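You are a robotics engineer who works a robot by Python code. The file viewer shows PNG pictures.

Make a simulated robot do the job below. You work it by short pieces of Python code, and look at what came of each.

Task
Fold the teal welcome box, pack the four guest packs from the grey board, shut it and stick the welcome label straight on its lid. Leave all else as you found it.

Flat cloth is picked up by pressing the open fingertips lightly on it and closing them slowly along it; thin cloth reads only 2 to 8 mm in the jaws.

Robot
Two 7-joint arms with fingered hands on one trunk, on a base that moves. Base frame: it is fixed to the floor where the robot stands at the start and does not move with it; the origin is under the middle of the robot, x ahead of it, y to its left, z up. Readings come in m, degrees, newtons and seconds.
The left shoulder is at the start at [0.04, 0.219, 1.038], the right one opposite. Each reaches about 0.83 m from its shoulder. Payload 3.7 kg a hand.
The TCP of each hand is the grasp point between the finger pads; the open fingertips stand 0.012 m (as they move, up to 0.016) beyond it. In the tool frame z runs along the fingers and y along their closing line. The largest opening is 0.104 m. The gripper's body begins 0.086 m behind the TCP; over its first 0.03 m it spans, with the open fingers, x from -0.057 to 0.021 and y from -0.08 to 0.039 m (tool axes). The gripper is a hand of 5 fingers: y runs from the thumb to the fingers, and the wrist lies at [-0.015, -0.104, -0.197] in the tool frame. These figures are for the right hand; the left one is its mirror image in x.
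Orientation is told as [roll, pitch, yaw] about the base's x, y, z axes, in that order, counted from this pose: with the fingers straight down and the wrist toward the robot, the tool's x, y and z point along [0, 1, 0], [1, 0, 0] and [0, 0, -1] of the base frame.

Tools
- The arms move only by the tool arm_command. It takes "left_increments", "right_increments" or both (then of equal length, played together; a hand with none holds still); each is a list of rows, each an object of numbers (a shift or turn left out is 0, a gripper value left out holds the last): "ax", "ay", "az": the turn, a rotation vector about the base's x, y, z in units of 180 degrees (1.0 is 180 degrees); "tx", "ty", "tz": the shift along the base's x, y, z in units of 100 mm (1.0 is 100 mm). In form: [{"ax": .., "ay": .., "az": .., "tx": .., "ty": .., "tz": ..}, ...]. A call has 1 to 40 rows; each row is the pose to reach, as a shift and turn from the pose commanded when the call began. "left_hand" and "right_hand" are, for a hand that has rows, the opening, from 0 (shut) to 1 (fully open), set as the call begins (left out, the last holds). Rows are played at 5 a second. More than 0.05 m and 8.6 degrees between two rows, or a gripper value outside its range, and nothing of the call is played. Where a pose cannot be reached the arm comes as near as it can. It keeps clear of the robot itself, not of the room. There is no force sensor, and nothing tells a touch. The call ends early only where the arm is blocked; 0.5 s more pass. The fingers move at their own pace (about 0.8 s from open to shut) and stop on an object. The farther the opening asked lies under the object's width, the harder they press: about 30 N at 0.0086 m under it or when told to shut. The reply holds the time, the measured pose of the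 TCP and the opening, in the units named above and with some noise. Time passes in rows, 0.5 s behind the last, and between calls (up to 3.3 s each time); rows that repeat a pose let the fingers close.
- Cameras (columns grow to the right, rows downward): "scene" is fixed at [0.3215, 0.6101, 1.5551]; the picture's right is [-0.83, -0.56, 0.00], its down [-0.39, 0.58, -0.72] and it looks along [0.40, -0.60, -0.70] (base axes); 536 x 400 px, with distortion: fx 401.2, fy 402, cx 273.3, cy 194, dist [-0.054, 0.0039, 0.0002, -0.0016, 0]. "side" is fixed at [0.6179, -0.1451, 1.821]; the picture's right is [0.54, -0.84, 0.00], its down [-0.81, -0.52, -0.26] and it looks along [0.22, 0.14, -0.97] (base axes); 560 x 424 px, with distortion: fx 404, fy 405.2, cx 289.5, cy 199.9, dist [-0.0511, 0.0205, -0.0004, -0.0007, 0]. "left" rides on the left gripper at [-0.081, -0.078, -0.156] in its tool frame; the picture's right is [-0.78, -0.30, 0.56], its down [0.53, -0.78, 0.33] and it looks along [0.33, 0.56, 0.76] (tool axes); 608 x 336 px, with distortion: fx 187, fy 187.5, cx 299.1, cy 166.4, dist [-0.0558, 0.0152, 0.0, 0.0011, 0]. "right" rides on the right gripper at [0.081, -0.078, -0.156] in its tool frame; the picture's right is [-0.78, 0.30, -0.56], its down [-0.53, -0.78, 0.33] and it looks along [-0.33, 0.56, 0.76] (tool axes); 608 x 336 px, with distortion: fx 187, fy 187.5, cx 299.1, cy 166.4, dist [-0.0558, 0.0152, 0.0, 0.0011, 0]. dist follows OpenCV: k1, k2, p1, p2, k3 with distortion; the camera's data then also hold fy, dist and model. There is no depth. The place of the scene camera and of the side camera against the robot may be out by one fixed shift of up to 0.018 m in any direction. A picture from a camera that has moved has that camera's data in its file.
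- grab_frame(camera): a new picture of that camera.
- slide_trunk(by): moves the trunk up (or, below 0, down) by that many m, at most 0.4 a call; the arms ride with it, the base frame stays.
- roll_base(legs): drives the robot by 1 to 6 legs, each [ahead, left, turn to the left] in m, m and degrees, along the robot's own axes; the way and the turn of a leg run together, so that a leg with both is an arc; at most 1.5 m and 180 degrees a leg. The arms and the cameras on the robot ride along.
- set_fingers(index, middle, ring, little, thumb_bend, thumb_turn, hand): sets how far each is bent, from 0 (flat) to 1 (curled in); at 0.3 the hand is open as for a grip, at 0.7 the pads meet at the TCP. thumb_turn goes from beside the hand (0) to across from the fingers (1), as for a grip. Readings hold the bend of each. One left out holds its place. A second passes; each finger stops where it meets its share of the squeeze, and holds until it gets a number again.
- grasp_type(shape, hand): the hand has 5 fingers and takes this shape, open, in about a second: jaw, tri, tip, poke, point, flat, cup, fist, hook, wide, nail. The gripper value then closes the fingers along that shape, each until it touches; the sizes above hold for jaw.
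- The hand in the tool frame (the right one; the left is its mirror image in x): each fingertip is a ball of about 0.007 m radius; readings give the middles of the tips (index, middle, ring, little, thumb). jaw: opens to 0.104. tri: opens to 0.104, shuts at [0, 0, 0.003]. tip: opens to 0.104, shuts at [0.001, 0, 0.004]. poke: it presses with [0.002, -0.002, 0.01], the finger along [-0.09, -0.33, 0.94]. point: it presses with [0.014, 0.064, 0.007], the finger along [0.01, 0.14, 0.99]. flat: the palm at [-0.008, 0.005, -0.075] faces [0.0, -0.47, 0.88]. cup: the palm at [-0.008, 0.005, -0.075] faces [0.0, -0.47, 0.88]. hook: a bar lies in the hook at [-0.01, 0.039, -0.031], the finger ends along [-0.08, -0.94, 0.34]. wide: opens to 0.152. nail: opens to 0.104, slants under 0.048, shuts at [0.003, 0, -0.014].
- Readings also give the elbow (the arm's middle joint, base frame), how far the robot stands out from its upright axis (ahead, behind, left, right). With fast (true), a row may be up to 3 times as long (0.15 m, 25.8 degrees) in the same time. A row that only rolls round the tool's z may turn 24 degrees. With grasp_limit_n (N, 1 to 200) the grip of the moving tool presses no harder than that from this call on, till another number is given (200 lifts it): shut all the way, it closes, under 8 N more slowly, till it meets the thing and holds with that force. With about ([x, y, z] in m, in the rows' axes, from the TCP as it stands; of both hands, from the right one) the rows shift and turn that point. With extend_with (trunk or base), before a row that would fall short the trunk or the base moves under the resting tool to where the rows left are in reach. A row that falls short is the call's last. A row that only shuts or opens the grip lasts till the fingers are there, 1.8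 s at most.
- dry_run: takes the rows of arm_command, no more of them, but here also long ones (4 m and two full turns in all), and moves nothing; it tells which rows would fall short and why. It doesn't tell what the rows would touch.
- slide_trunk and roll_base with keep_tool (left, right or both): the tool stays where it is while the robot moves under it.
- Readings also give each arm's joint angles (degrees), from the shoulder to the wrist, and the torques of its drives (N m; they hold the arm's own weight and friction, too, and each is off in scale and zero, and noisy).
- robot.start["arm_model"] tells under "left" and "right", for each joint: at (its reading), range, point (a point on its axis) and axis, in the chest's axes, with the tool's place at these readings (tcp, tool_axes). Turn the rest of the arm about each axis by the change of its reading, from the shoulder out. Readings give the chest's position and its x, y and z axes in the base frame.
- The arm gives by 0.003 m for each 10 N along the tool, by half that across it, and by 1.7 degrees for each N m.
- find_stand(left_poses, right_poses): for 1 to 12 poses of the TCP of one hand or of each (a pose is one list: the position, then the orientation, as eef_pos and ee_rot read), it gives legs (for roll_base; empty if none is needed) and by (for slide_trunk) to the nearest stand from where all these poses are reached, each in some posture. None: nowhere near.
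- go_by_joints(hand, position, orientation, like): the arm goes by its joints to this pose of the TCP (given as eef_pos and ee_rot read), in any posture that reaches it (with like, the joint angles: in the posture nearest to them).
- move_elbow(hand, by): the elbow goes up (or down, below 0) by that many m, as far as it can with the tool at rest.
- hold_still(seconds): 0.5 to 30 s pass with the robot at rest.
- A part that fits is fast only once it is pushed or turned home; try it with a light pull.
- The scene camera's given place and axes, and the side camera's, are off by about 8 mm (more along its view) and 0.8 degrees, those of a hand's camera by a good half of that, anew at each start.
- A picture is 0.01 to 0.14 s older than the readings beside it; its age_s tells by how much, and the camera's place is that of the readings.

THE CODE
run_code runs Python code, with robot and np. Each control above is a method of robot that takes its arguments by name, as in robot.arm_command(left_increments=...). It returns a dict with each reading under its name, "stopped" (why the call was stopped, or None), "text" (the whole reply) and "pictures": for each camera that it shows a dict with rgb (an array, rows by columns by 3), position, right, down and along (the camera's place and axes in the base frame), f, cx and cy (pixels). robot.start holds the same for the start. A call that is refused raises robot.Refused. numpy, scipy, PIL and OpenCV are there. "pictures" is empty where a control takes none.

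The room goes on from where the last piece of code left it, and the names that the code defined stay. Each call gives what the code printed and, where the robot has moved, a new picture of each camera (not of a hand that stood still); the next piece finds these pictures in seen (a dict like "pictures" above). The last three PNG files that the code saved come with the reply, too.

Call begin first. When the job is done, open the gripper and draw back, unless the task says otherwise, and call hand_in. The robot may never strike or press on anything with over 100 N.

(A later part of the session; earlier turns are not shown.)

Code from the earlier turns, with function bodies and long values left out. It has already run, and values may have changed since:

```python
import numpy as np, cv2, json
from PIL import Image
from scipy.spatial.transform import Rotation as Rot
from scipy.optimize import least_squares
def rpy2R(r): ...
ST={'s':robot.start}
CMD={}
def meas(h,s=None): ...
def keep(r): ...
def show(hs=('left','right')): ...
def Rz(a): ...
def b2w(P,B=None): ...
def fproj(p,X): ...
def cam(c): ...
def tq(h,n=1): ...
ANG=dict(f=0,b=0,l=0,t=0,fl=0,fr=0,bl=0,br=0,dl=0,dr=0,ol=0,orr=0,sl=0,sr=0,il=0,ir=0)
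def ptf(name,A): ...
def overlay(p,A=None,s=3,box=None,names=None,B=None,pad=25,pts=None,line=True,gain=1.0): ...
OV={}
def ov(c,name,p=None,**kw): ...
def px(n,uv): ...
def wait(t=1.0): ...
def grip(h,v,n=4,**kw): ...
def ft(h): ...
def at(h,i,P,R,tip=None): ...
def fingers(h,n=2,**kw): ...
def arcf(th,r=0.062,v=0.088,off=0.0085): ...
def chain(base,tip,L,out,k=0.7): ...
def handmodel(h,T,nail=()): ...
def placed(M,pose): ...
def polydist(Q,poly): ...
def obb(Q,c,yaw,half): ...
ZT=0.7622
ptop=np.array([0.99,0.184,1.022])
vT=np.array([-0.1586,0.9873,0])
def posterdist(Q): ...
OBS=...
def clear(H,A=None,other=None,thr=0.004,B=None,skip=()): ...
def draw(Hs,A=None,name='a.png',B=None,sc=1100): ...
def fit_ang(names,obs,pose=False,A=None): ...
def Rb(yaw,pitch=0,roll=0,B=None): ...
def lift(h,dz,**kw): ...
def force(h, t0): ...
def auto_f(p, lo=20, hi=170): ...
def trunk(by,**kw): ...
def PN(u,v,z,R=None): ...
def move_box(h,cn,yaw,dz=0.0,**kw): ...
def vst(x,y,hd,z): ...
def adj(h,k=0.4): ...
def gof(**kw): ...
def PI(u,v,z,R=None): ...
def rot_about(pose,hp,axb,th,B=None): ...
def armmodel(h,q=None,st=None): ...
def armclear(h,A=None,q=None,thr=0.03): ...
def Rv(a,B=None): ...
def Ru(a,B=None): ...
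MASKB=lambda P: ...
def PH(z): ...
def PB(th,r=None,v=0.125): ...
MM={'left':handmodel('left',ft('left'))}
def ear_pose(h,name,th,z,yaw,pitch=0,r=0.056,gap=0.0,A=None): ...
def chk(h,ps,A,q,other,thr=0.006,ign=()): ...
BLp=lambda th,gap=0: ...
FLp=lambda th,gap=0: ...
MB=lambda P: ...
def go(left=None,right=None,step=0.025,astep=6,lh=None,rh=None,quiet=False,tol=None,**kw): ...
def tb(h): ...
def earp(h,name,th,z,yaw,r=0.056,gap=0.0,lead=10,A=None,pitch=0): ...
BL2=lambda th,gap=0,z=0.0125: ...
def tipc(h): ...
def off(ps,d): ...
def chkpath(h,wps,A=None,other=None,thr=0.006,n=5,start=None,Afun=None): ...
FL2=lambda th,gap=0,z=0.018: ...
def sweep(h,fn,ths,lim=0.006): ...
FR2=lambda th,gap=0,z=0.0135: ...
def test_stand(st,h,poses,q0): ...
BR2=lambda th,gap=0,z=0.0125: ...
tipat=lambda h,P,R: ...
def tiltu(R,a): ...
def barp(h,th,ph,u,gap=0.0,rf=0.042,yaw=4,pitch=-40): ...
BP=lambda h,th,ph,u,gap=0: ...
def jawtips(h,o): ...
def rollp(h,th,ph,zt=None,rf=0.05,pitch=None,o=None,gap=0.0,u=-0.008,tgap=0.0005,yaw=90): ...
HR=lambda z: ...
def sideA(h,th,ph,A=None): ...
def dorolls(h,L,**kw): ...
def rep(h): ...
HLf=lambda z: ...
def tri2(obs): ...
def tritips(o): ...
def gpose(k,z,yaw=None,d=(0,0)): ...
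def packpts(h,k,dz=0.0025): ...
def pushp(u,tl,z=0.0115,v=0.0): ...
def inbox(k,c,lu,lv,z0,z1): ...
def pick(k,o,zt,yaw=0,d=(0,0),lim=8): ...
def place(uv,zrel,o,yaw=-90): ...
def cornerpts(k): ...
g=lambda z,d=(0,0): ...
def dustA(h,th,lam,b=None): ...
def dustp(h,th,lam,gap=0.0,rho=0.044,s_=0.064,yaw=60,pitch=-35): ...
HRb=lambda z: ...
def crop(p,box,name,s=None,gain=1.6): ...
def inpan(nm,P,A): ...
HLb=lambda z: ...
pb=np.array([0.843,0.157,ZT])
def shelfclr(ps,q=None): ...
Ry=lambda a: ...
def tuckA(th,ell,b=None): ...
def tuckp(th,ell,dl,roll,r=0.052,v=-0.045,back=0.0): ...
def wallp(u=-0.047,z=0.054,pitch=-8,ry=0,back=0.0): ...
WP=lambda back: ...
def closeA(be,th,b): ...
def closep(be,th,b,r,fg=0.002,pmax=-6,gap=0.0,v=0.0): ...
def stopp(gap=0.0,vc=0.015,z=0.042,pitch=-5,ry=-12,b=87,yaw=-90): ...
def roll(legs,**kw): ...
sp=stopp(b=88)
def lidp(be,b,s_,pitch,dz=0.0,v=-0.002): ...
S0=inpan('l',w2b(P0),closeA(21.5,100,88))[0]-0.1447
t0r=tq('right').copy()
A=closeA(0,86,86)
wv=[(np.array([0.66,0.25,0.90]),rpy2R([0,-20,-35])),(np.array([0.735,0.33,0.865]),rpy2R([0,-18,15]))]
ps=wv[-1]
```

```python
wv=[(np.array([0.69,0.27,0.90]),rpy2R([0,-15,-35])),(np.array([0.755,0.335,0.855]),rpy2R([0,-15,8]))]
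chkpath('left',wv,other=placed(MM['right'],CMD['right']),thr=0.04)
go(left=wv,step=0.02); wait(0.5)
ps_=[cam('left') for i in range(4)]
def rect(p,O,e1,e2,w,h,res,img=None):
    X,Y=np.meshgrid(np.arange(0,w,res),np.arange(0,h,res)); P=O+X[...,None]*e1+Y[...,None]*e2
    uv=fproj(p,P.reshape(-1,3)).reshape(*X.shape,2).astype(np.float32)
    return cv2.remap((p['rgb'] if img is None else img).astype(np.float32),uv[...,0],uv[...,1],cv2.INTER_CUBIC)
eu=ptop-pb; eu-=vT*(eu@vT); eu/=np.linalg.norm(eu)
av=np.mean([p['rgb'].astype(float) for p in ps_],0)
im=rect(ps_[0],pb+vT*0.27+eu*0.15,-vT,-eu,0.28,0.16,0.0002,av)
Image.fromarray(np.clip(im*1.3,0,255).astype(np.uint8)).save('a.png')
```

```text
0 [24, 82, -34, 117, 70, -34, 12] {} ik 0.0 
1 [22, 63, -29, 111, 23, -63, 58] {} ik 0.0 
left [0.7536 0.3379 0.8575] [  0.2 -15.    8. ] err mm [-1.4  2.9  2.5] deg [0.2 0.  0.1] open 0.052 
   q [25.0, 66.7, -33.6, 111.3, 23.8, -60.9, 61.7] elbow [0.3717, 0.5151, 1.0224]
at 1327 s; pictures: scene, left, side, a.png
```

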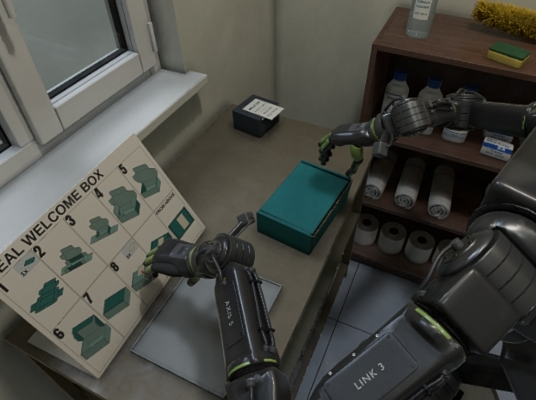

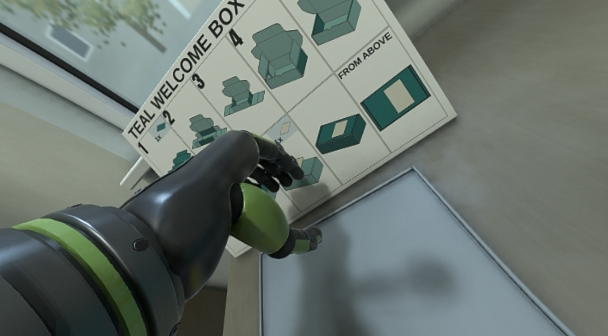

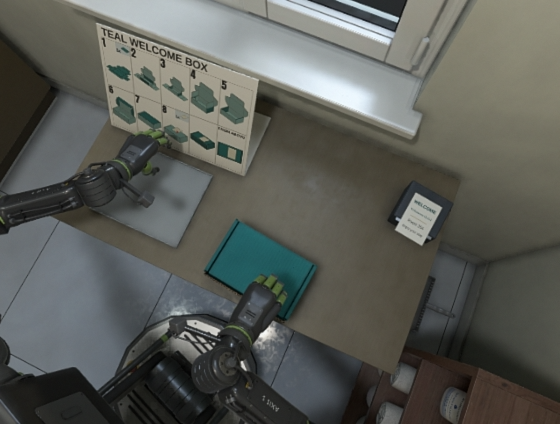

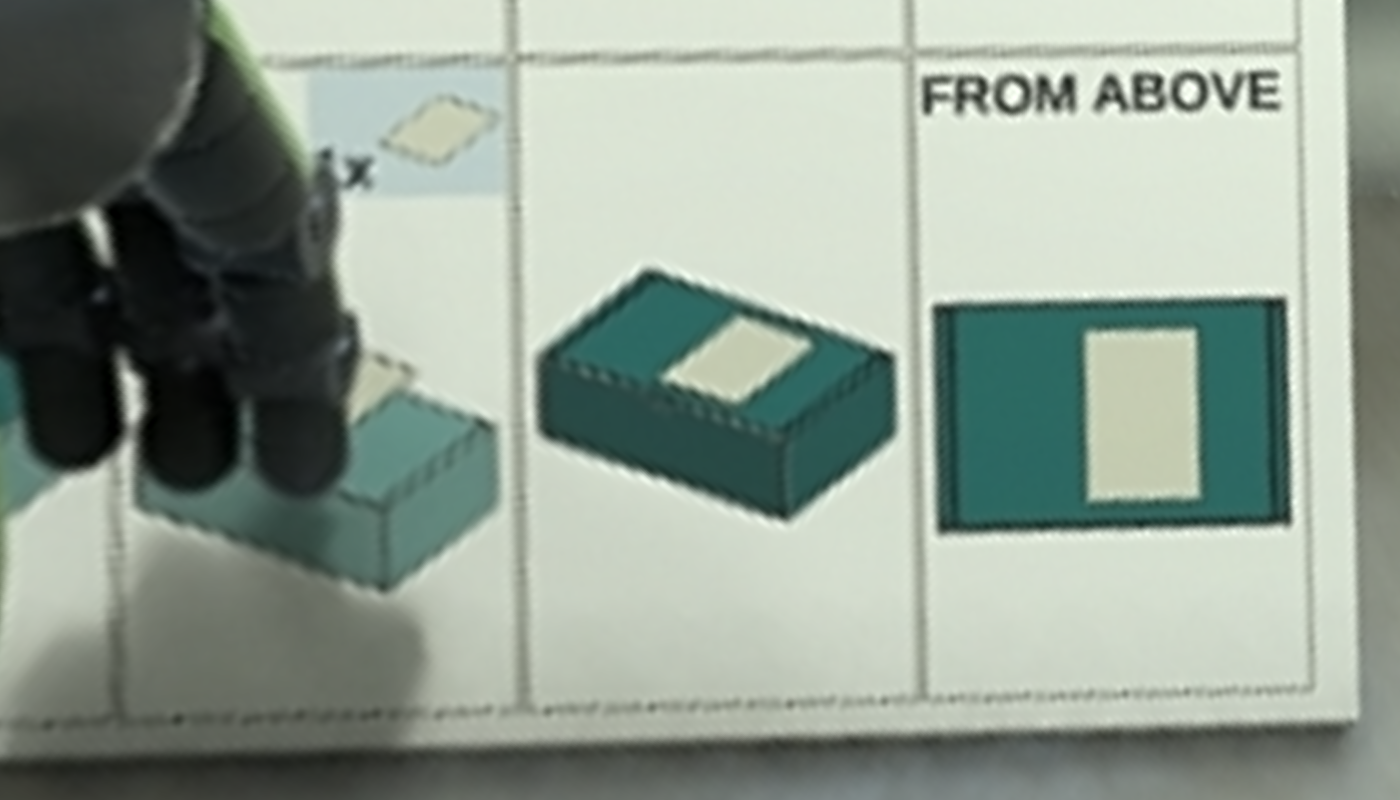

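```python
im2=rect(ps_[0],pb+vT*0.095+eu*0.105,-vT,-eu,0.095,0.075,0.00008,av)
Image.fromarray(np.clip(im2*1.5,0,255).astype(np.uint8)).save('a.png')
g=im2[...,0]; H_,W_=g.shape
def edges(prof,lo,hi,rising):
    seg=prof[lo:hi]; mid=(np.percentile(seg,90)+np.percentile(seg,10))/2; i=np.where((seg[:-1]-mid)*(seg[1:]-mid)<=0)[0]; return lo+i.mean()
row=g[430:520].mean(0); col=g[:,640:740].mean(1)
print([round(edges(row,a,b,0),1) for a,b in ((100,210),(490,590),(770,870),(1010,1110))],[round(edges(col,a,b,0),1) for a,b in ((130,220),(225,310),(640,715),(735,820))])
wl_=[(np.array([0.66,0.28,0.90]),rpy2R([0,-15,-30]))]
chkpath('left',wl_,thr=0.03)
wr_=[(np.array([0.72,-0.20,0.95]),rpy2R([0,-30,0])),(np.array([0.85,-0.33,0.90]),rpy2R([0,-48,0]))]
chkpath('right',wr_,thr=0.05)
```

```text
[np.float64(149.0), np.float64(527.0), np.float64(806.0), np.float64(1035.0)] [np.float64(184.0), np.float64(260.0), np.float64(684.0), np.float64(757.0)]
0 [19, 92, -36, 125, 55, -27, 34] {} ik 0.0 
0 [55, 45, -60, 115, 14, -62, 60] {} ik 0.0 0.049
1 [46, 36, -46, 72, -12, -14, 66] {} ik 0.0 0.085
at 1327 s; pictures: a.png
```

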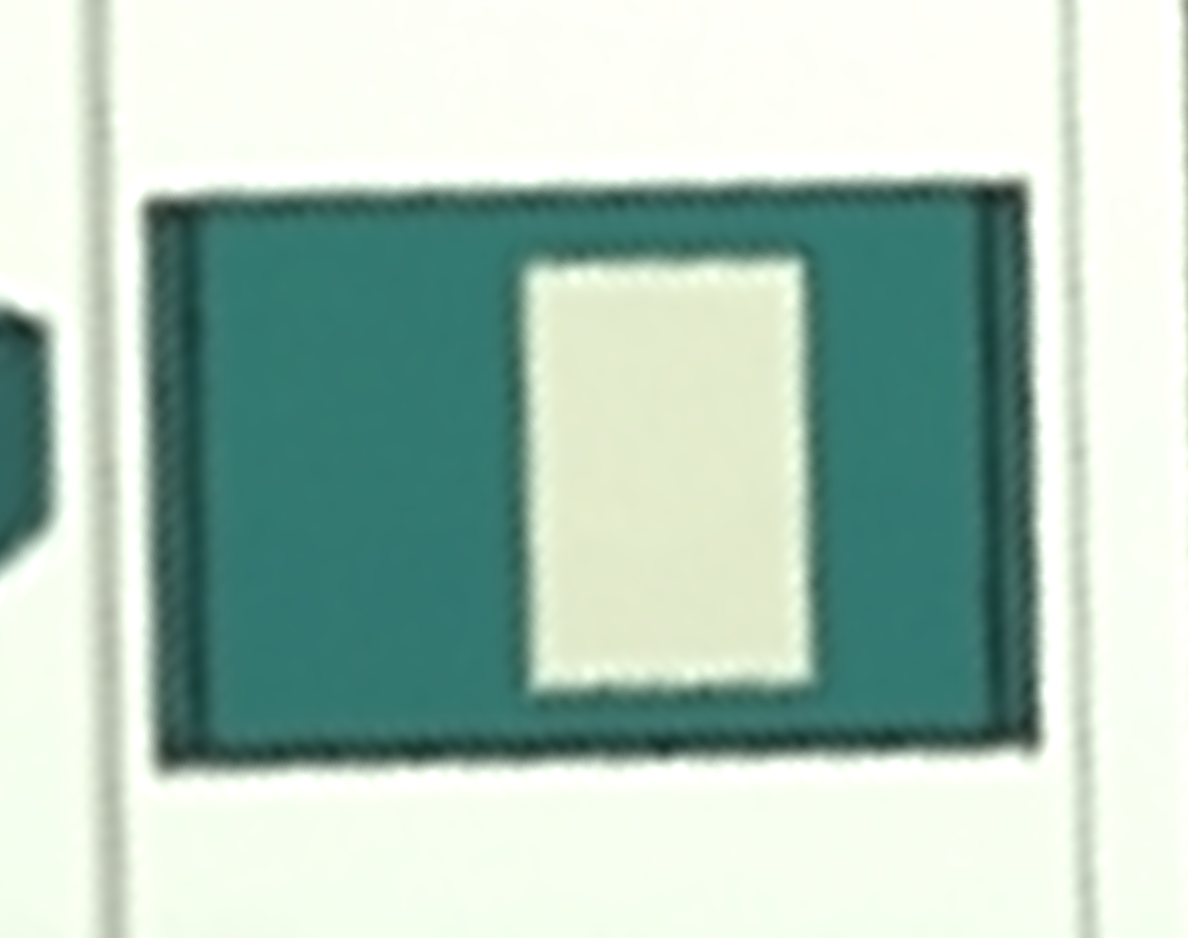

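```python
go(left=wl_,step=0.025,quiet=True)
keep(robot.move_elbow(hand='right',by=-0.08)); show(['right'])
chkpath('right',wr_,thr=0.05)
```

```text
right [ 0.605  -0.0704  0.9262] [-0.1 -9.3  3. ] err mm [1.3 3.1 1.8] deg [-0.1  0.7  0. ] open 0.0501 
   q [42.7, 17.1, -47.9, 126.9, 15.4, -104.2, 46.0] elbow [0.3785, -0.306, 0.9194] gap 0.163
0 [38, 33, -37, 115, 13, -67, 40] {} ik 0.0 0.102
1 [41, 31, -34, 72, 9, -14, 35] {} ik 0.0 0.106
at 1330 s; pictures: scene, left, side
```

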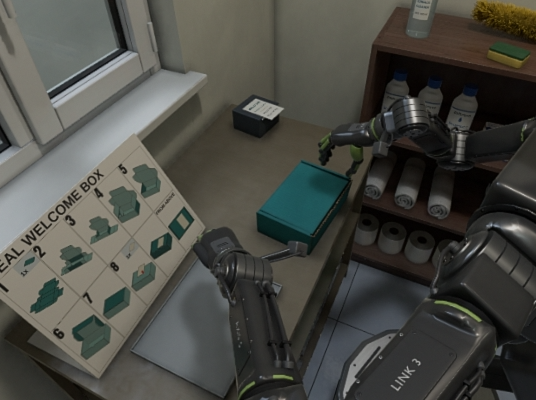

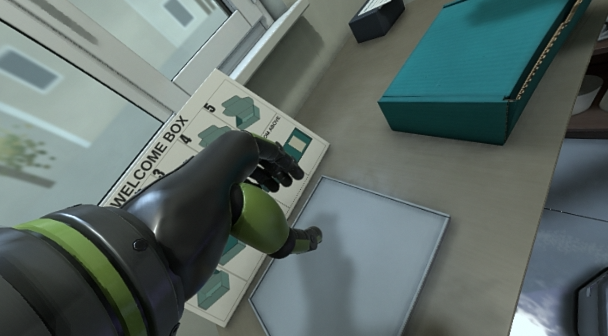

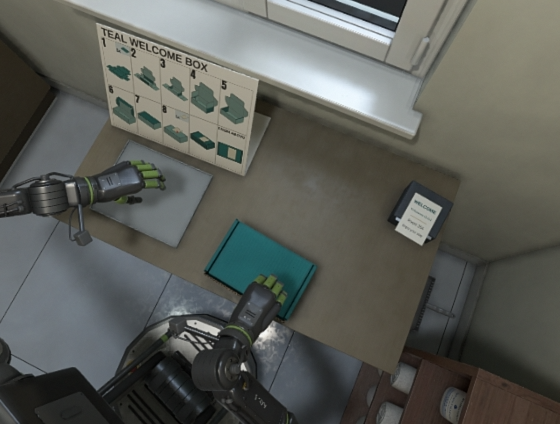

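```python
go(right=wr_,step=0.02); wait(0.5)
def camav(c,n=4):
    P=[cam(c) for i in range(n)]; p=dict(P[0]); p['rgb']=np.clip(np.mean([x['rgb'].astype(float) for x in P],0),0,255).astype(np.uint8); return p
def around(p,X,r):
    uv=fproj(p,X)[0]; H,W=p['rgb'].shape[:2]; return (int(max(0,uv[0]-r)),int(max(0,uv[1]-r)),int(min(W,uv[0]+r)),int(min(H,uv[1]+r)))
Lc=np.array([0.975,-0.29,0.83])
p1=camav('side'); p2=camav('scene'); p3=camav('right')
crop(p1,around(p1,Lc,45),'a.png'); crop(p2,around(p2,Lc,35),'b.png'); crop(p3,around(p3,Lc,75),'c.png')
```

```text
right [ 0.8482 -0.3284  0.9022] [ -0.1 -47.6  -0.2] err mm [-1.8  1.6  2.2] deg [-0.1  0.4 -0.3] open 0.0501 
   q [39.9, 30.5, -32.8, 74.0, 9.4, -15.5, 33.4] elbow [0.3428, -0.3703, 0.931] gap 0.106
a.png (371, 173, 461, 263) 10.0
b.png (227, 75, 297, 145) 12.857142857142858
c.png (164, 113, 314, 263) 6.0
at 1335 s; pictures: scene, right, side, a.png, b.png, c.png
```

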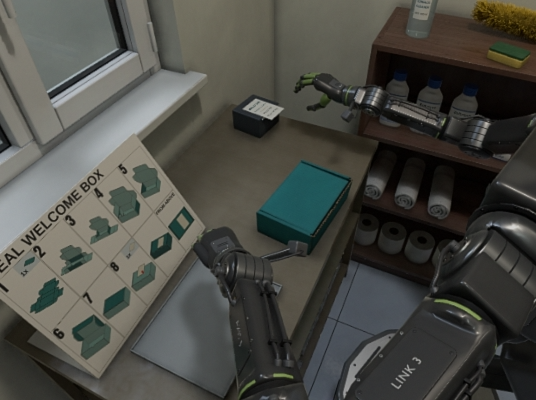

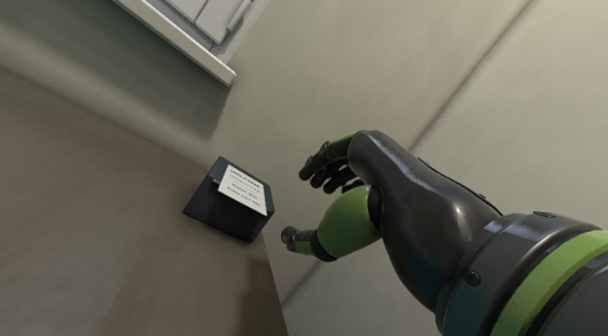

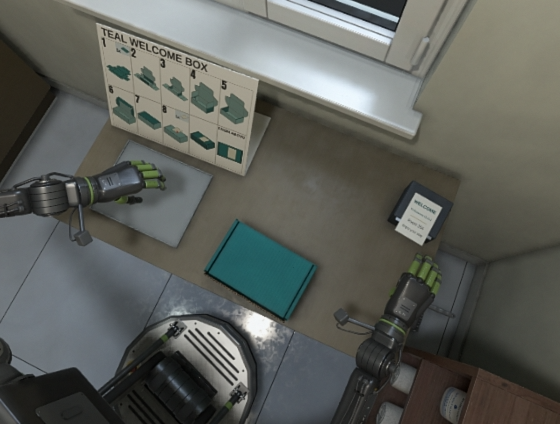

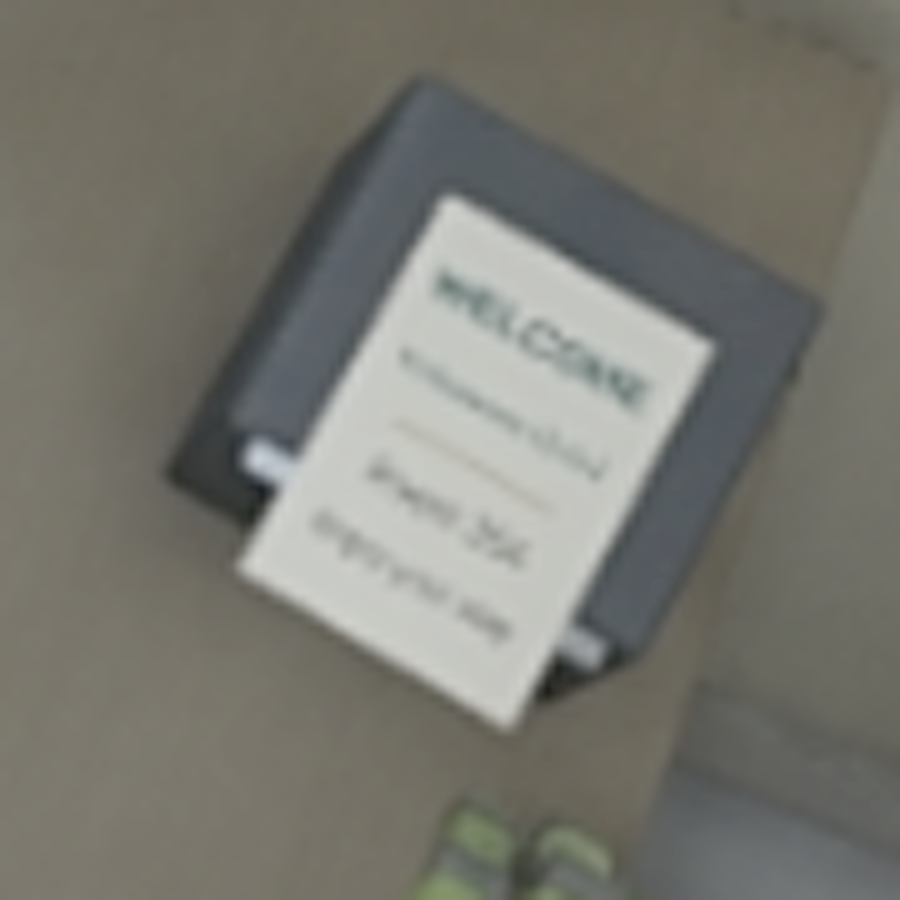

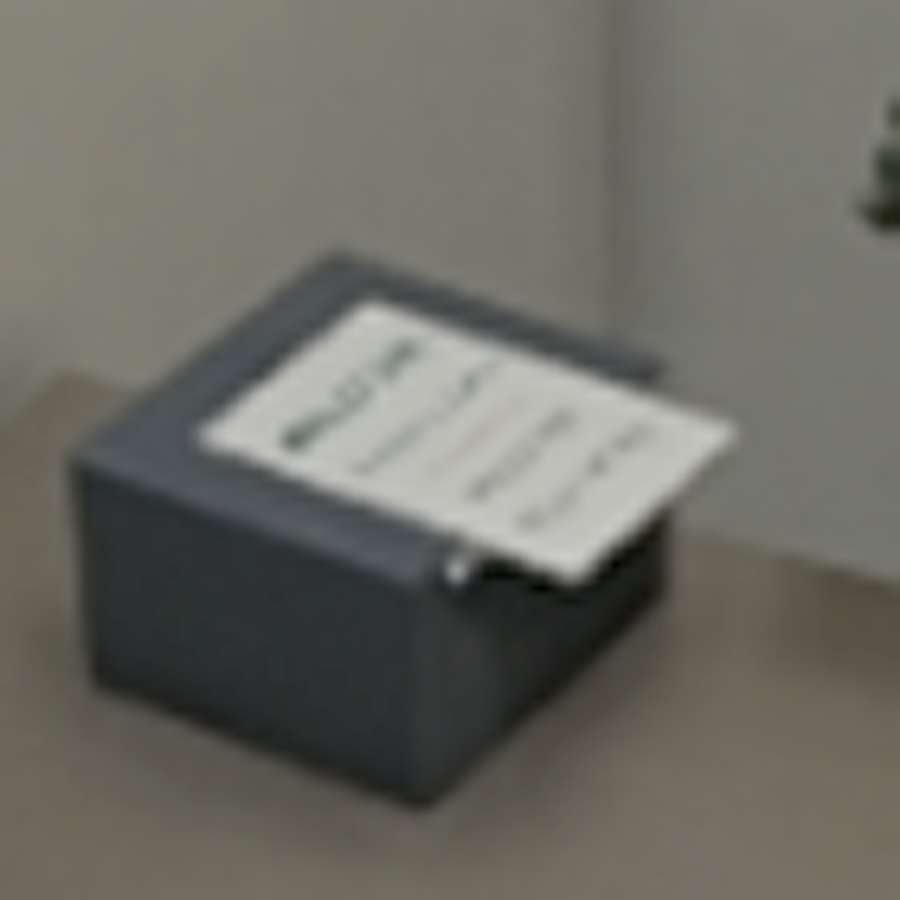

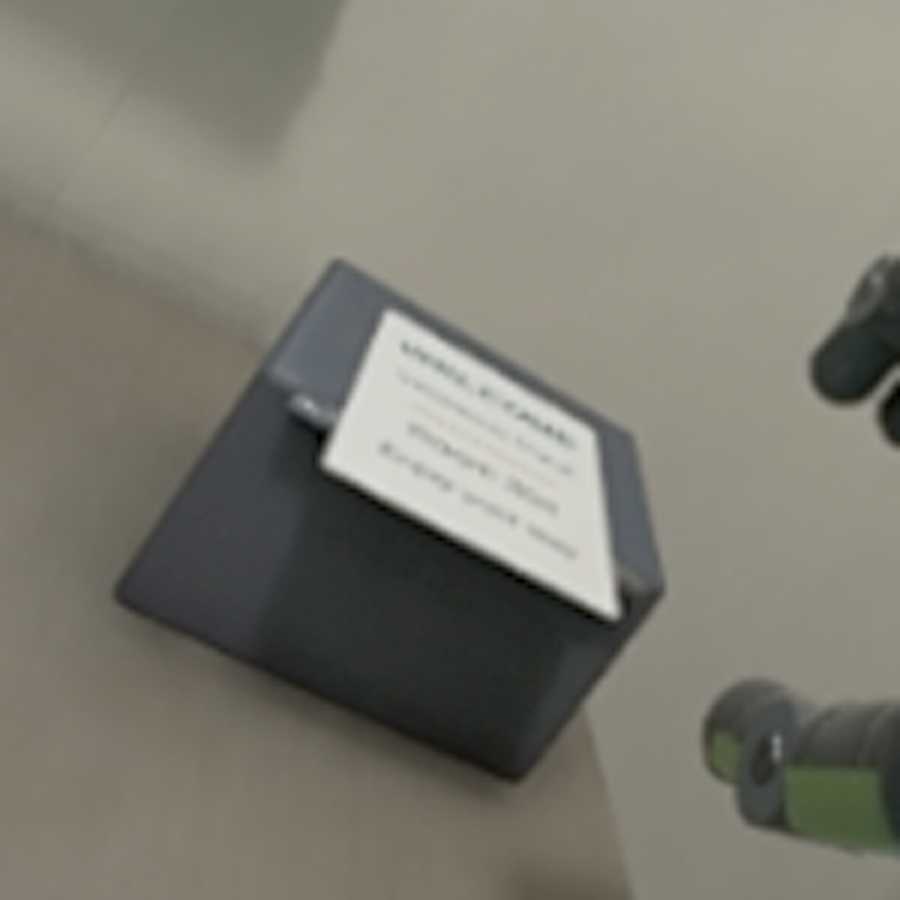

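```python
C={'FL':[('a',(235,571)),('b',(573,586)),('c',(319,463))],'FR':[('a',(510,735)),('b',(742,431)),('c',(623,620))],
   'BL':[('a',(447,189)),('b',(194,437)),('c',(388,308))],'BR':[('a',(718,345)),('b',(366,299)),('c',(594,429))],
   'barL':[('a',(244,458)),('b',(455,572)),('c',(293,403))],'hFL':[('a',(232,422)),('b',(420,585)),('c',(265,375))],'hBL':[('a',(422,70)),('b',(68,460)),('c',(337,255))],
   'hFLb':[('a',(165,475)),('b',(425,812)),('c',(114,597))],'hFR':[('a',(640,660)),('b',(668,365)),('c',(666,592))]}
LC={}
for k,o in C.items():
    X,e=tri2([px(*x) for x in o]); X2,e2_=tri2([px(*x) for x in o[:2]]); LC[k]=X; print(k,X.round(4),round(e,2),X2.round(4),round(e2_,2))
print(np.linalg.norm(LC['FL']-LC['FR']),np.linalg.norm(LC['FL']-LC['BL']),np.linalg.norm(LC['FR']-LC['BR']))
d=LC['BL']+LC['BR']-LC['FL']-LC['FR']; print(np.degrees(np.arctan2(d[1],d[0])),np.degrees(np.arctan2(d[2],np.hypot(*d[:2]))))
```

```text
FL [ 0.9185 -0.2569  0.8361] 1.27 [ 0.9188 -0.2553  0.8322] 0.01
FR [ 0.9183 -0.3324  0.8382] 0.78 [ 0.9192 -0.3317  0.8353] 0.04
BL [ 1.0323 -0.2545  0.8365] 0.9 [ 1.032  -0.2524  0.8358] 0.15
BR [ 1.0332 -0.3295  0.8375] 0.44 [ 1.0338 -0.3292  0.8359] 0.01
barL [ 0.9456 -0.2461  0.8332] 1.27 [ 0.9447 -0.243   0.8333] 0.09
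hFL [ 0.9514 -0.2379  0.8331] 0.85 [ 0.9513 -0.2364  0.831 ] 0.14
hBL [ 1.057  -0.2336  0.8342] 1.1 [ 1.0579 -0.2327  0.8307] 0.38
hFLb [ 0.9519 -0.2372  0.765 ] 0.98 [ 0.951  -0.2349  0.7641] 0.15
hFR [ 0.9531 -0.351   0.8347] 0.52 [ 0.9539 -0.3505  0.8327] 0.04
0.07548950342713684 0.11381034210567235 0.11490879222781136
1.3351707238355432 -0.07296307090979016
at 1335 s; pictures: none, as the robot has not moved
```

```python
from scipy.ndimage import map_coordinates
LL,LW=0.114,0.0757
def labcorn(T): c,R=T; return c+np.array([[-LL/2,LW/2,0],[-LL/2,-LW/2,0],[LL/2,-LW/2,0],[LL/2,LW/2,0]])@R.T   # FL FR BR BL
def edgepts(p,T,sides=(0,1,2,3),n=14,w=3.5,mask=None,ch=0):
    Cn=labcorn(T); g=p['rgb'][...,ch].astype(float); out=[]; cc=fproj(p,T[0])[0]
    for k in sides:
        a,b=Cn[k],Cn[(k+1)%4]
        for t in np.linspace(0.12,0.88,n):
            q=fproj(p,[a+(b-a)*t,a+(b-a)*(t+0.01)]); d=q[1]-q[0]; d/=np.linalg.norm(d); nn=np.array([-d[1],d[0]]); nn*=np.sign(nn@(q[0]-cc))
            s=np.arange(-w,w+0.01,0.1); P=q[0]+s[:,None]*nn
            if (P<1).any() or (P[:,0]>g.shape[1]-2).any() or (P[:,1]>g.shape[0]-2).any(): continue
            if mask is not None and mask(k,t): continue
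            pr=map_coordinates(g,[P[:,1],P[:,0]],order=3,prefilter=True,mode='nearest'); dg=-np.gradient(pr); i=dg.argmax()
            if dg[i]<2 or i<3 or i>len(s)-4: continue
            ww=np.clip(dg-dg[i]*0.5,0,None)*(np.abs(s-s[i])<1.3); out.append((k,t,q[0]+nn*(ww@s/ww.sum())))
    return out
def labfit(views,T,free=(0,1,2,3,4,5),it=3,prior=1e-3,**kw):
    for _ in range(it):
        E=[(p,edgepts(p,T,**dict(kw,**o))) for p,o in views]; T0=T
        def mk(x):
            y=np.zeros(6); y[list(free)]=x; return (T0[0]+y[:3]/1000,Rot.from_rotvec(np.radians(y[3:])).as_matrix()@T0[1])
        def f(x):
            Cn=labcorn(mk(x)); r=[]
            for p,es in E:
                for k,t,uv in es:
                    a,b=Cn[k],Cn[(k+1)%4]; q=fproj(p,[a+(b-a)*t,a+(b-a)*(t+0.02)]); d=q[1]-q[0]; d/=np.linalg.norm(d); e=uv-q[0]; r.append(d[0]*e[1]-d[1]*e[0])
            return np.r_[r,x*prior]
        s=least_squares(f,np.zeros(len(free)),loss='soft_l1',f_scale=0.3,diff_step=None,x_scale=1.0); T=mk(s.x)
    return T,[len(e) for _,e in E],round(float(np.sqrt(np.mean(s.fun[:-len(free)]**2))),2)
def labstr(T): return (T[0].round(4),Rot.from_matrix(T[1]).as_euler('ZYX',degrees=True).round(2))
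T0=(np.mean([LC[k] for k in('FL','FR','BL','BR')],0),Rz(1.3))
for nm,V in (('fixed',[(p1,{}),(p2,{})]),('side+right',[(p1,{}),(p3,{})]),('all',[(p1,{}),(p2,{}),(p3,{})])):
    T,n,e=labfit(V,T0,free=(0,1,2,5)); print(nm,labstr(T),n,e)
TLAB=T
OBS['holder']=lambda Q:np.minimum(obb(Q,[1.005,-0.293,ZT+0.036],1.3,[0.053,0.058,0.036]),obb(Q,[0.9465,-0.294,0.832],1.3,[0.004,0.049,0.004]))
keep(robot.grasp_type(shape='tri',hand='right')); grip('right',0.25); TRO=ft('right').copy(); MRo=handmodel('right',TRO); MM['right']=MRo; print(TRO.round(4).tolist())
def labp(back=0.0,dz=0.0,pitch=-64,ro=0,dep=0.014):
    R=TLAB[1]@rpy2R([0,pitch,0])@Ry(ro); P=TLAB[0]+TLAB[1]@[-LL/2+dep-back,0,dz]; return (P-R@[0,0,0.0035],R)
for ro in (-20,0,20):
    q=np.array(ST['s']['right_joint angles'])
    for a in ((0.05,0),(0,0),(0.04,0.07)):
        q,c,e=chk('right',labp(*a,ro=ro),ANG,q,None,thr=0.025); print(ro,a,q.round(),c,e)
```

```text
fixed (array([ 0.9759, -0.2918,  0.8354]), array([1.28, 0.  , 0.  ])) [56, 56] 0.15
side+right (array([ 0.9753, -0.2935,  0.8374]), array([1.32, 0.  , 0.  ])) [55, 56] 0.53
all (array([ 0.9751, -0.2928,  0.8374]), array([1.68, 0.  , 0.  ])) [55, 56, 56] 0.56
[[0.0087, 0.0195, 0.0034], [-0.0091, 0.0209, 0.0038], [-0.0258, -0.0063, -0.0547], [-0.036, -0.0078, -0.062], [-0.0009, -0.0207, 0.0024]]
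-20 (0.05, 0) [ 50.  19. -71.  47. -75. -46. 128.] {'cam:b': 8.4, 'cam:l': 13.0, 'cam:br': 0.4, 'cam:dr': 8.1, 'cam:orr': -3.7, 'cam:sr': 3.2, 'cam:ir': 3.5, 'wrist:table': 18.5} (np.float64(0.0), np.float64(0.153))
-20 (0, 0) [ 60.   1. -80.   8. -86. -42. 155.] {'cam:b': 14.6, 'cam:l': 23.3, 'cam:br': 14.6, 'cam:dr': 23.7, 'cam:orr': 15.3, 'cam:sr': 21.6, 'cam:ir': 22.6, 'wrist:table': 18.5, 'idx2:holder': 23.8, 'idxT:holder': 10.6, 'midT:holder': 14.7, 'thT:holder': 15.4} (np.float64(0.0047), np.float64(0.236))
-20 (0.04, 0.07) [ 57.  25. -75.  59. -59. -47. 115.] {} (np.float64(0.0), np.float64(0.12))
0 (0.05, 0) [ 39.  13. -22.  43.   8.  23.  16.] {'wrist:table': 24.6} (np.float64(0.0), np.float64(0.184))
0 (0, 0) [ 58.   5. -25.   8.   6.  37.  19.] {'wrist:table': 24.6, 'idxT:holder': 12.0, 'midT:holder': 13.0, 'thT:holder': 15.2} (np.float64(0.0084), np.float64(0.204))
0 (0.04, 0.07) [ 40.  16. -21.  56.   7.  10.  19.] {} (np.float64(0.0), np.float64(0.17))
20 (0.05, 0) [ 56.  13. -42.   8.   2.  52.  49.] {'wrist:table': 14.0} (np.float64(0.0038), np.float64(0.171))
20 (0, 0) [ 59.  10. -42.   8.   2.  43.  48.] {'wrist:table': 14.0, 'idxT:holder': 13.8, 'midT:holder': 11.7, 'thT:holder': 15.0} (np.float64(0.0285), np.float64(0.181))
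20 (0.04, 0.07) [ 53.  22. -44.  35.   2.  35.  54.] {} (np.float64(0.0), np.float64(0.129))
at 1338 s; pictures: scene, right, side
```

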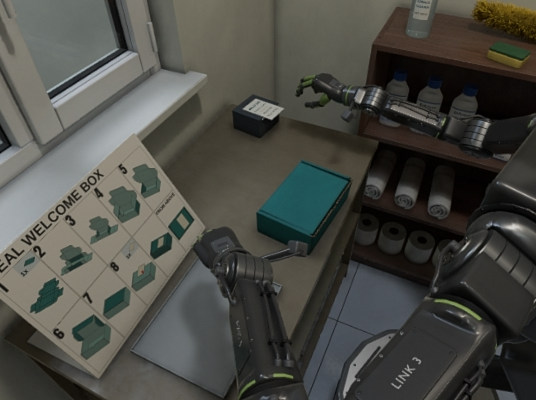

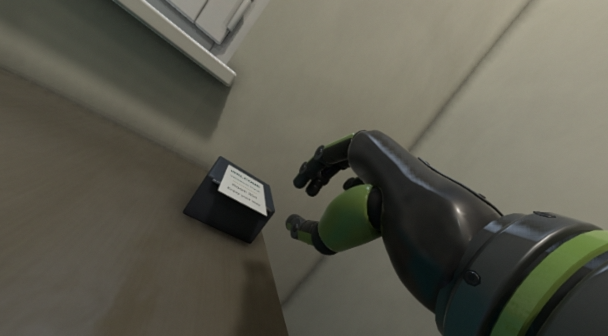

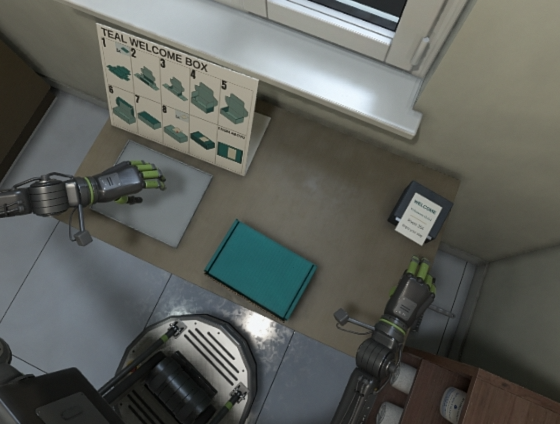

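```python
TLAB=(np.array([0.9756,-0.2928,0.8364]),Rz(1.3))
PP=[CMD['right'],labp(0.05,0.01),labp(0.03),labp(0),labp(0.03,0.06)]
for x,y,hd,z in ((0.18,0.035,3,1.136),(0.19,0.035,6,1.136),(0.18,0.035,4,1.09),(0.185,0.02,6,1.17)):
    st=vst(x,y,hd,z); print(x,y,hd,z); 
    for r_ in test_stand(st,'right',PP,ST['s']['right_joint angles']): print('   ',r_)
print(ST['s']['trunk travel left (down, up)'])
```

```text
0.18 0.035 3 1.136
    ([21, 42, -14, 86, 7, -18, 38], 0.0, 0.091, 0.093)
    ([22, 22, -4, 65, 6, 14, 17], 0.0, 0.178, 0.137)
    ([27, 22, -7, 56, 8, 19, 15], 0.0, 0.178, 0.134)
    ([36, 21, -13, 43, 11, 23, 15], 0.0, 0.177, 0.131)
    ([26, 24, -5, 68, 3, 7, 21], 0.0, 0.168, 0.134)
0.19 0.035 6 1.136
    ([13, 44, -6, 91, 7, -19, 38], 0.0, 0.087, 0.09)
    ([16, 24, 1, 71, 5, 13, 18], 0.0, 0.177, 0.137)
    ([21, 24, -2, 63, 7, 16, 16], 0.0, 0.176, 0.134)
    ([29, 24, -6, 52, 10, 20, 15], 0.0, 0.174, 0.131)
    ([20, 26, 0, 74, 3, 5, 22], 0.0, 0.165, 0.134)
0.18 0.035 4 1.09
    ([23, 48, -14, 92, 11, -24, 40], 0.0, 0.07, 0.073)
    ([21, 25, -2, 75, 3, 5, 22], 0.0, 0.168, 0.137)
    ([25, 24, -4, 67, 4, 9, 20], 0.0, 0.17, 0.134)
    ([32, 24, -8, 57, 6, 13, 18], 0.0, 0.17, 0.131)
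    ([26, 27, -5, 76, 1, -1, 26], 0.0, 0.153, 0.134)
0.185 0.02 6 1.17
    ([13, 38, -6, 87, 3, -15, 36], 0.0, 0.098, 0.101)
    ([18, 21, -1, 63, 8, 19, 13], 0.0, 0.177, 0.137)
    ([24, 21, -4, 54, 10, 23, 12], 0.0, 0.175, 0.134)
    ([32, 21, -10, 41, 13, 28, 11], 0.0, 0.173, 0.131)
    ([21, 22, 0, 68, 4, 11, 17], 0.0, 0.17, 0.134)
[-0.374, 0.098]
at 1338 s; pictures: none, as the robot has not moved
```

```python
roll([[0.008,0.001,14.0]],keep_tool='both')
wa=[(np.array([0.86,-0.30,0.875]),rpy2R([0,-56,1])),labp(0.05,0.005),labp(0.03)]
chkpath('right',wa+[labp(0)],thr=0.03)
```

```text
base [0.1824 0.0365 3.7   ] [0.1838, 0.0347, 1.1368]
left [0.6644 0.2791 0.9016] [  0.  -14.9 -30.2] err mm [ 4.4 -0.9  1.6] deg [ 0.1  0.1 -0.2] open 0.052 
   q [36.2, 60.3, -37.5, 116.2, 61.4, -51.0, 10.2] elbow [0.3013, 0.5304, 1.0124] 
right [ 0.8467 -0.3315  0.9014] [ -0.1 -47.9  -0.4] err mm [-3.3 -1.5  1.4] deg [-0.1  0.1 -0.5] open 0.0281 
   q [18.1, 44.5, -12.2, 89.9, 3.6, -19.3, 42.4] elbow [0.3423, -0.394, 0.9264] gap 0.083
0 [17, 30, -5, 82, -8, -5, 38] {} ik 0.0 0.145
1 [20, 19, 2, 66, -12, 15, 30] {'wrist:table': 28.6} ik 0.0 0.193
2 [25, 19, 2, 58, -13, 18, 29] {'wrist:table': 23.6, 'idxT:holder': 29.2, 'midT:holder': 28.9} ik 0.0 0.195
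3 [33, 18, 1, 46, -13, 22, 28] {'wrist:table': 23.6, 'idxT:holder': 11.0, 'midT:holder': 12.1, 'mid2:holder': 26.3, 'idx2:holder': 24.7, 'thT:holder': 15.2} ik 0.0 0.196
at 1341 s; pictures: scene, right, left, side
```

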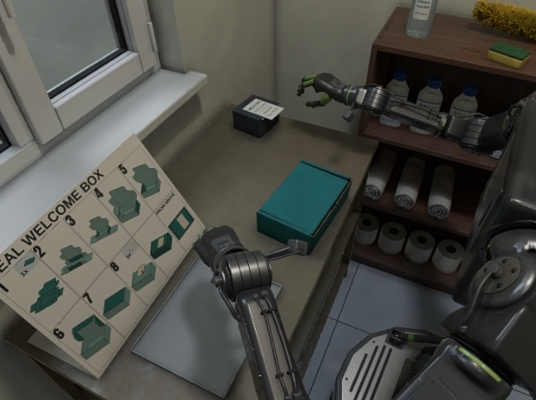

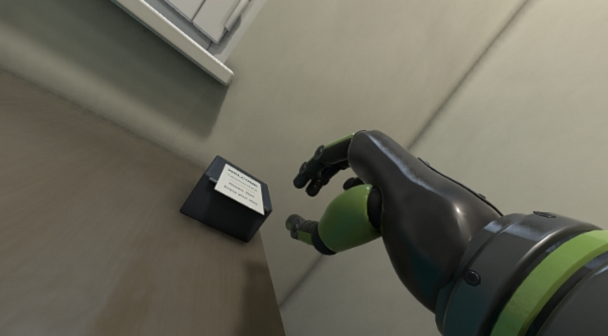

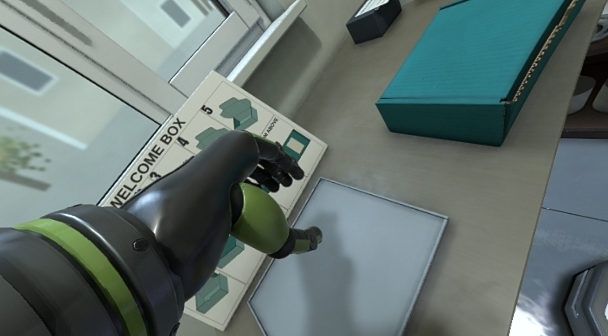

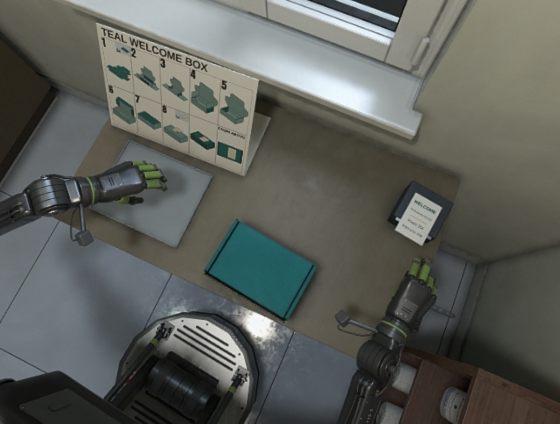

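```python
PI=-65
go(right=[wa[0],labp(0.05,0.005,PI),labp(0.03,0,PI)],step=0.012,astep=3); wait(0.5); show(['right'])
p1=camav('side'); p2=camav('scene'); p3=camav('right')
tipsW=meas('right')[0]+ft('right')[[0,1,4]]@meas('right')[1].T; print(tipsW.round(4))
def labov(p,name,T,r,extra=None,c=None):
    box=around(p,T[0] if c is None else c,r); s=900/max(box[2]-box[0],box[3]-box[1])
    im=cv2.resize(np.ascontiguousarray(p['rgb'][box[1]:box[3],box[0]:box[2]]),None,fx=s,fy=s,interpolation=cv2.INTER_CUBIC); im=(255*(im/255.)**(1/1.4)).astype(np.uint8)
    tf=lambda q:((q-np.array(box[:2])+0.5)*s-0.5)
    for TT,col in ([(T,(255,0,0))]+([(extra,(255,220,0))] if isinstance(extra,tuple) else [])):
        W=labcorn(TT); q=fproj(p,np.vstack([np.linspace(a_,b_,6)[:-1] for a_,b_ in zip(W,np.roll(W,-1,0))])); cv2.polylines(im,[(tf(q)*8).astype(np.int32)],True,col,1,cv2.LINE_AA,3)
    if isinstance(extra,np.ndarray):
        for q in tf(fproj(p,extra)): cv2.circle(im,(int(q[0]),int(q[1])),4,(255,0,0),1)
    Image.fromarray(im).save(name); OV[name[0]]=(p,box,s)
Lf=TLAB[0]+[-0.05,0,0]
labov(p1,'a.png',TLAB,45,tipsW,Lf); labov(p2,'b.png',TLAB,35,tipsW,Lf); labov(p3,'c.png',TLAB,70,tipsW,Lf)
```

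```text
right [ 0.8958 -0.2956  0.8417] [  0.5 -64.7   0.3] err mm [-3.6 -1.1  3.8] deg [ 0.2  0.3 -0.5] open 0.0281 
   q [23.9, 17.7, 3.6, 60.6, -14.5, 17.4, 30.0] elbow [0.385, -0.2695, 0.8692] gap 0.198
right [ 0.8958 -0.2956  0.8414] [  0.6 -64.7   0.3] err mm [-3.6 -1.1  3.5] deg [ 0.3  0.3 -0.5] open 0.0281 
   q [23.9, 17.7, 3.6, 60.6, -14.5, 17.3, 30.0] elbow [0.3842, -0.2702, 0.8704] gap 0.197
[[ 0.9071 -0.2868  0.8576]
 [ 0.9083 -0.3046  0.8586]
 [ 0.8891 -0.2965  0.8217]]
at 1344 s; pictures: scene, right, side, a.png, b.png, c.png
```

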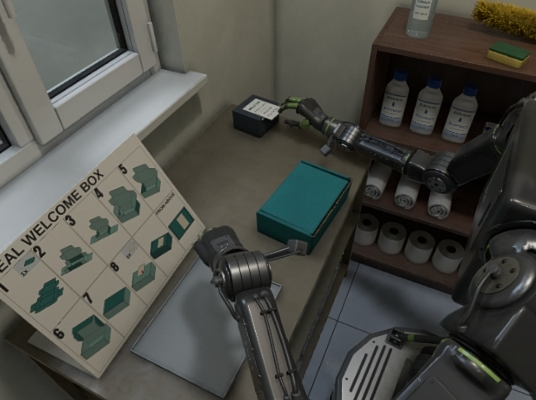

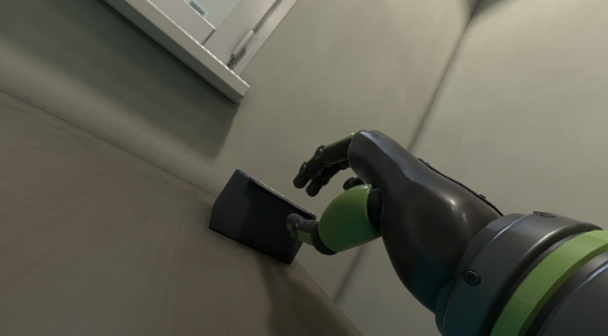

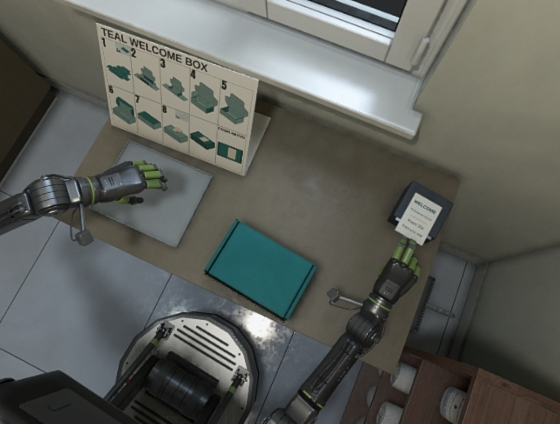

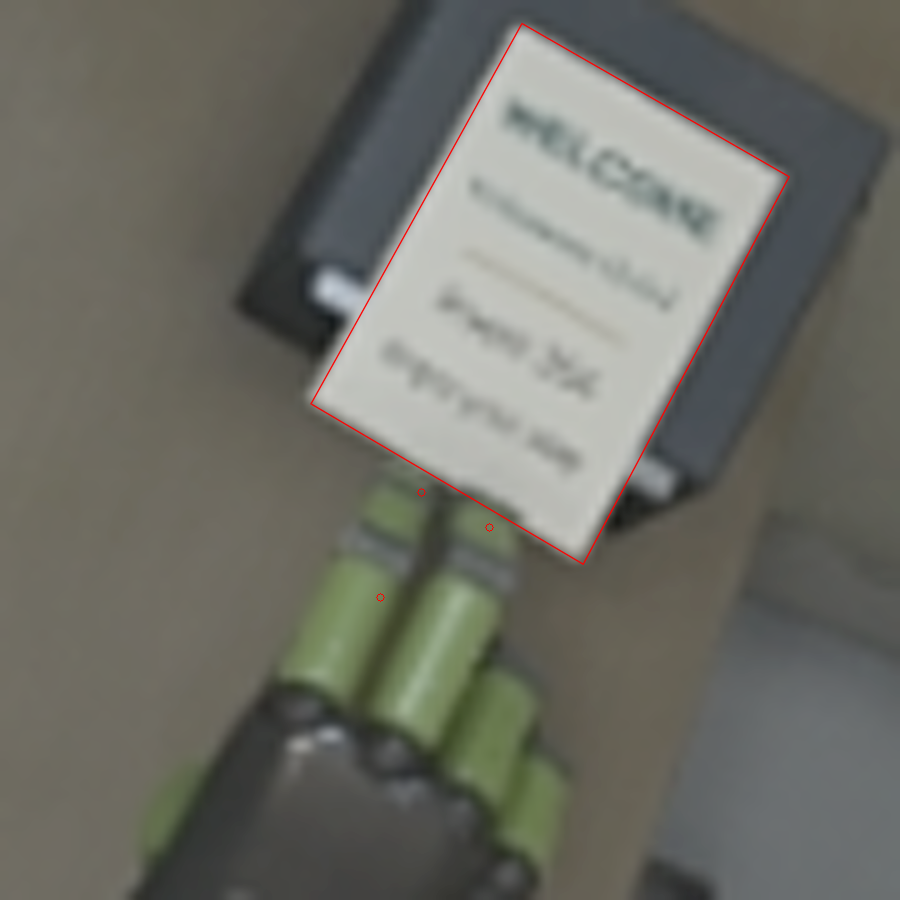

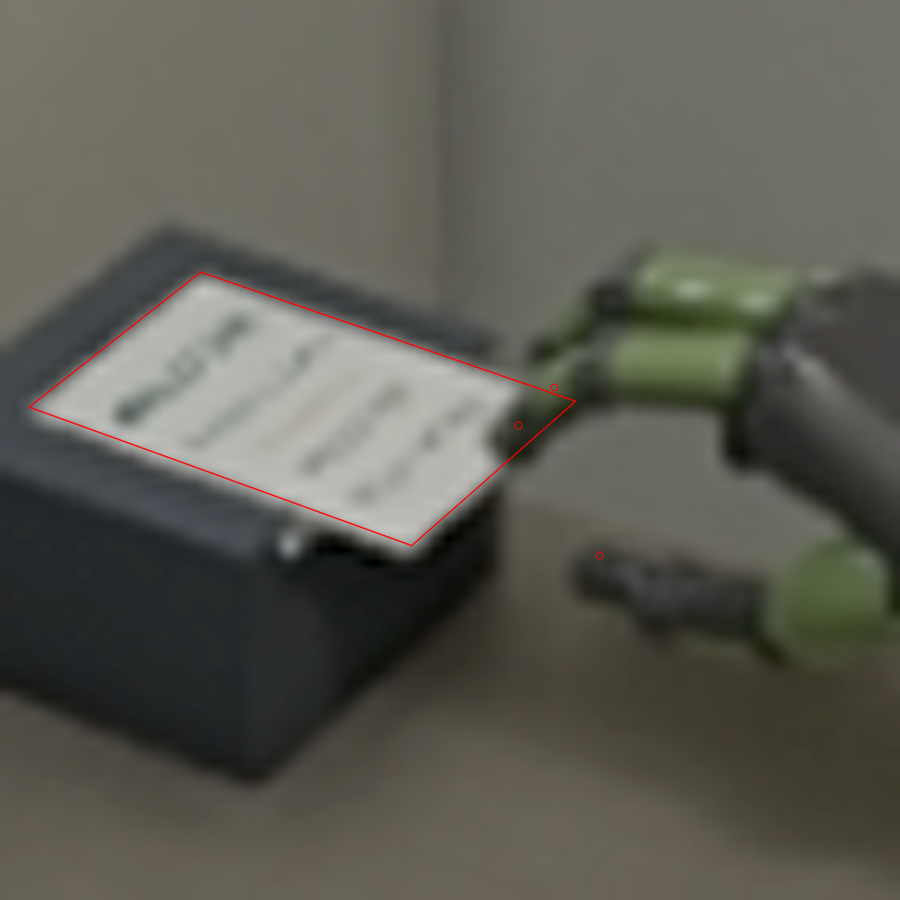

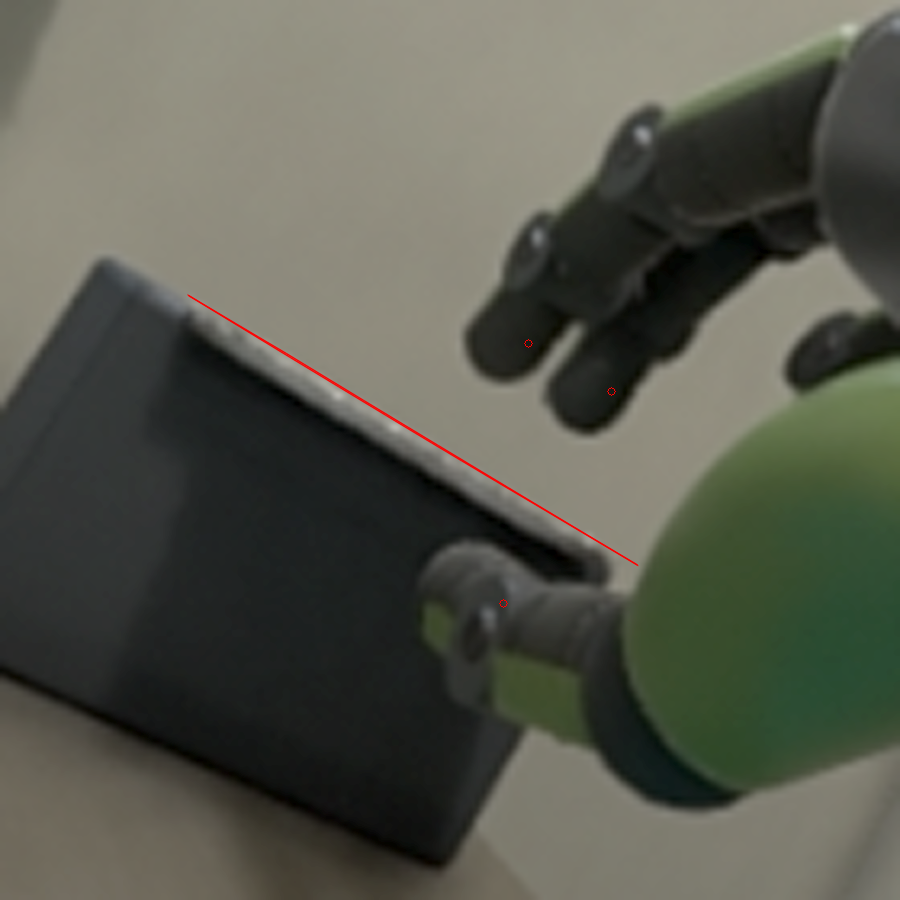

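```python
def resync(hs=('left','right'),n=4):
    M={h:[] for h in hs}
    for i in range(n):
        wait(0.5)
        for h in hs: M[h].append(meas(h))
    for h in hs: CMD[h]=(np.mean([m[0] for m in M[h]],0),Rot.from_matrix([m[1] for m in M[h]]).mean().as_matrix())
resync()
go(right=[labp(0.015,0,PI),labp(0.0,0,PI)],step=0.005,astep=3); wait(0.5); show(['right'])
p1=camav('side'); p2=camav('scene'); p3=camav('right')
tipsW=meas('right')[0]+ft('right')[[0,1,4]]@meas('right')[1].T; print(tipsW.round(4))
labov(p1,'a.png',TLAB,45,tipsW,Lf); labov(p2,'b.png',TLAB,35,tipsW,Lf); labov(p3,'c.png',TLAB,70,tipsW,Lf)
```

```text
right [ 0.9287 -0.2935  0.8356] [  0.  -65.2   1.3] err mm [-0.7  0.3 -2.3] deg [ 0.  -0.2 -0. ] open 0.0281 
   q [32.9, 16.7, 2.9, 45.7, -15.1, 24.5, 27.9] elbow [0.4253, -0.2626, 0.892] gap 0.197
right [ 0.9287 -0.2934  0.8354] [  0.1 -65.1   1.3] err mm [-0.7  0.4 -2.5] deg [ 0.  -0.1  0.1] open 0.0281 
   q [32.9, 16.7, 2.9, 45.7, -15.1, 24.4, 27.9] elbow [0.4253, -0.2626, 0.892] gap 0.197
[[ 0.9398 -0.2844  0.8517]
 [ 0.9412 -0.3022  0.8528]
 [ 0.9222 -0.2944  0.8156]]
at 1348 s; pictures: scene, right, side, a.png, b.png, c.png
```

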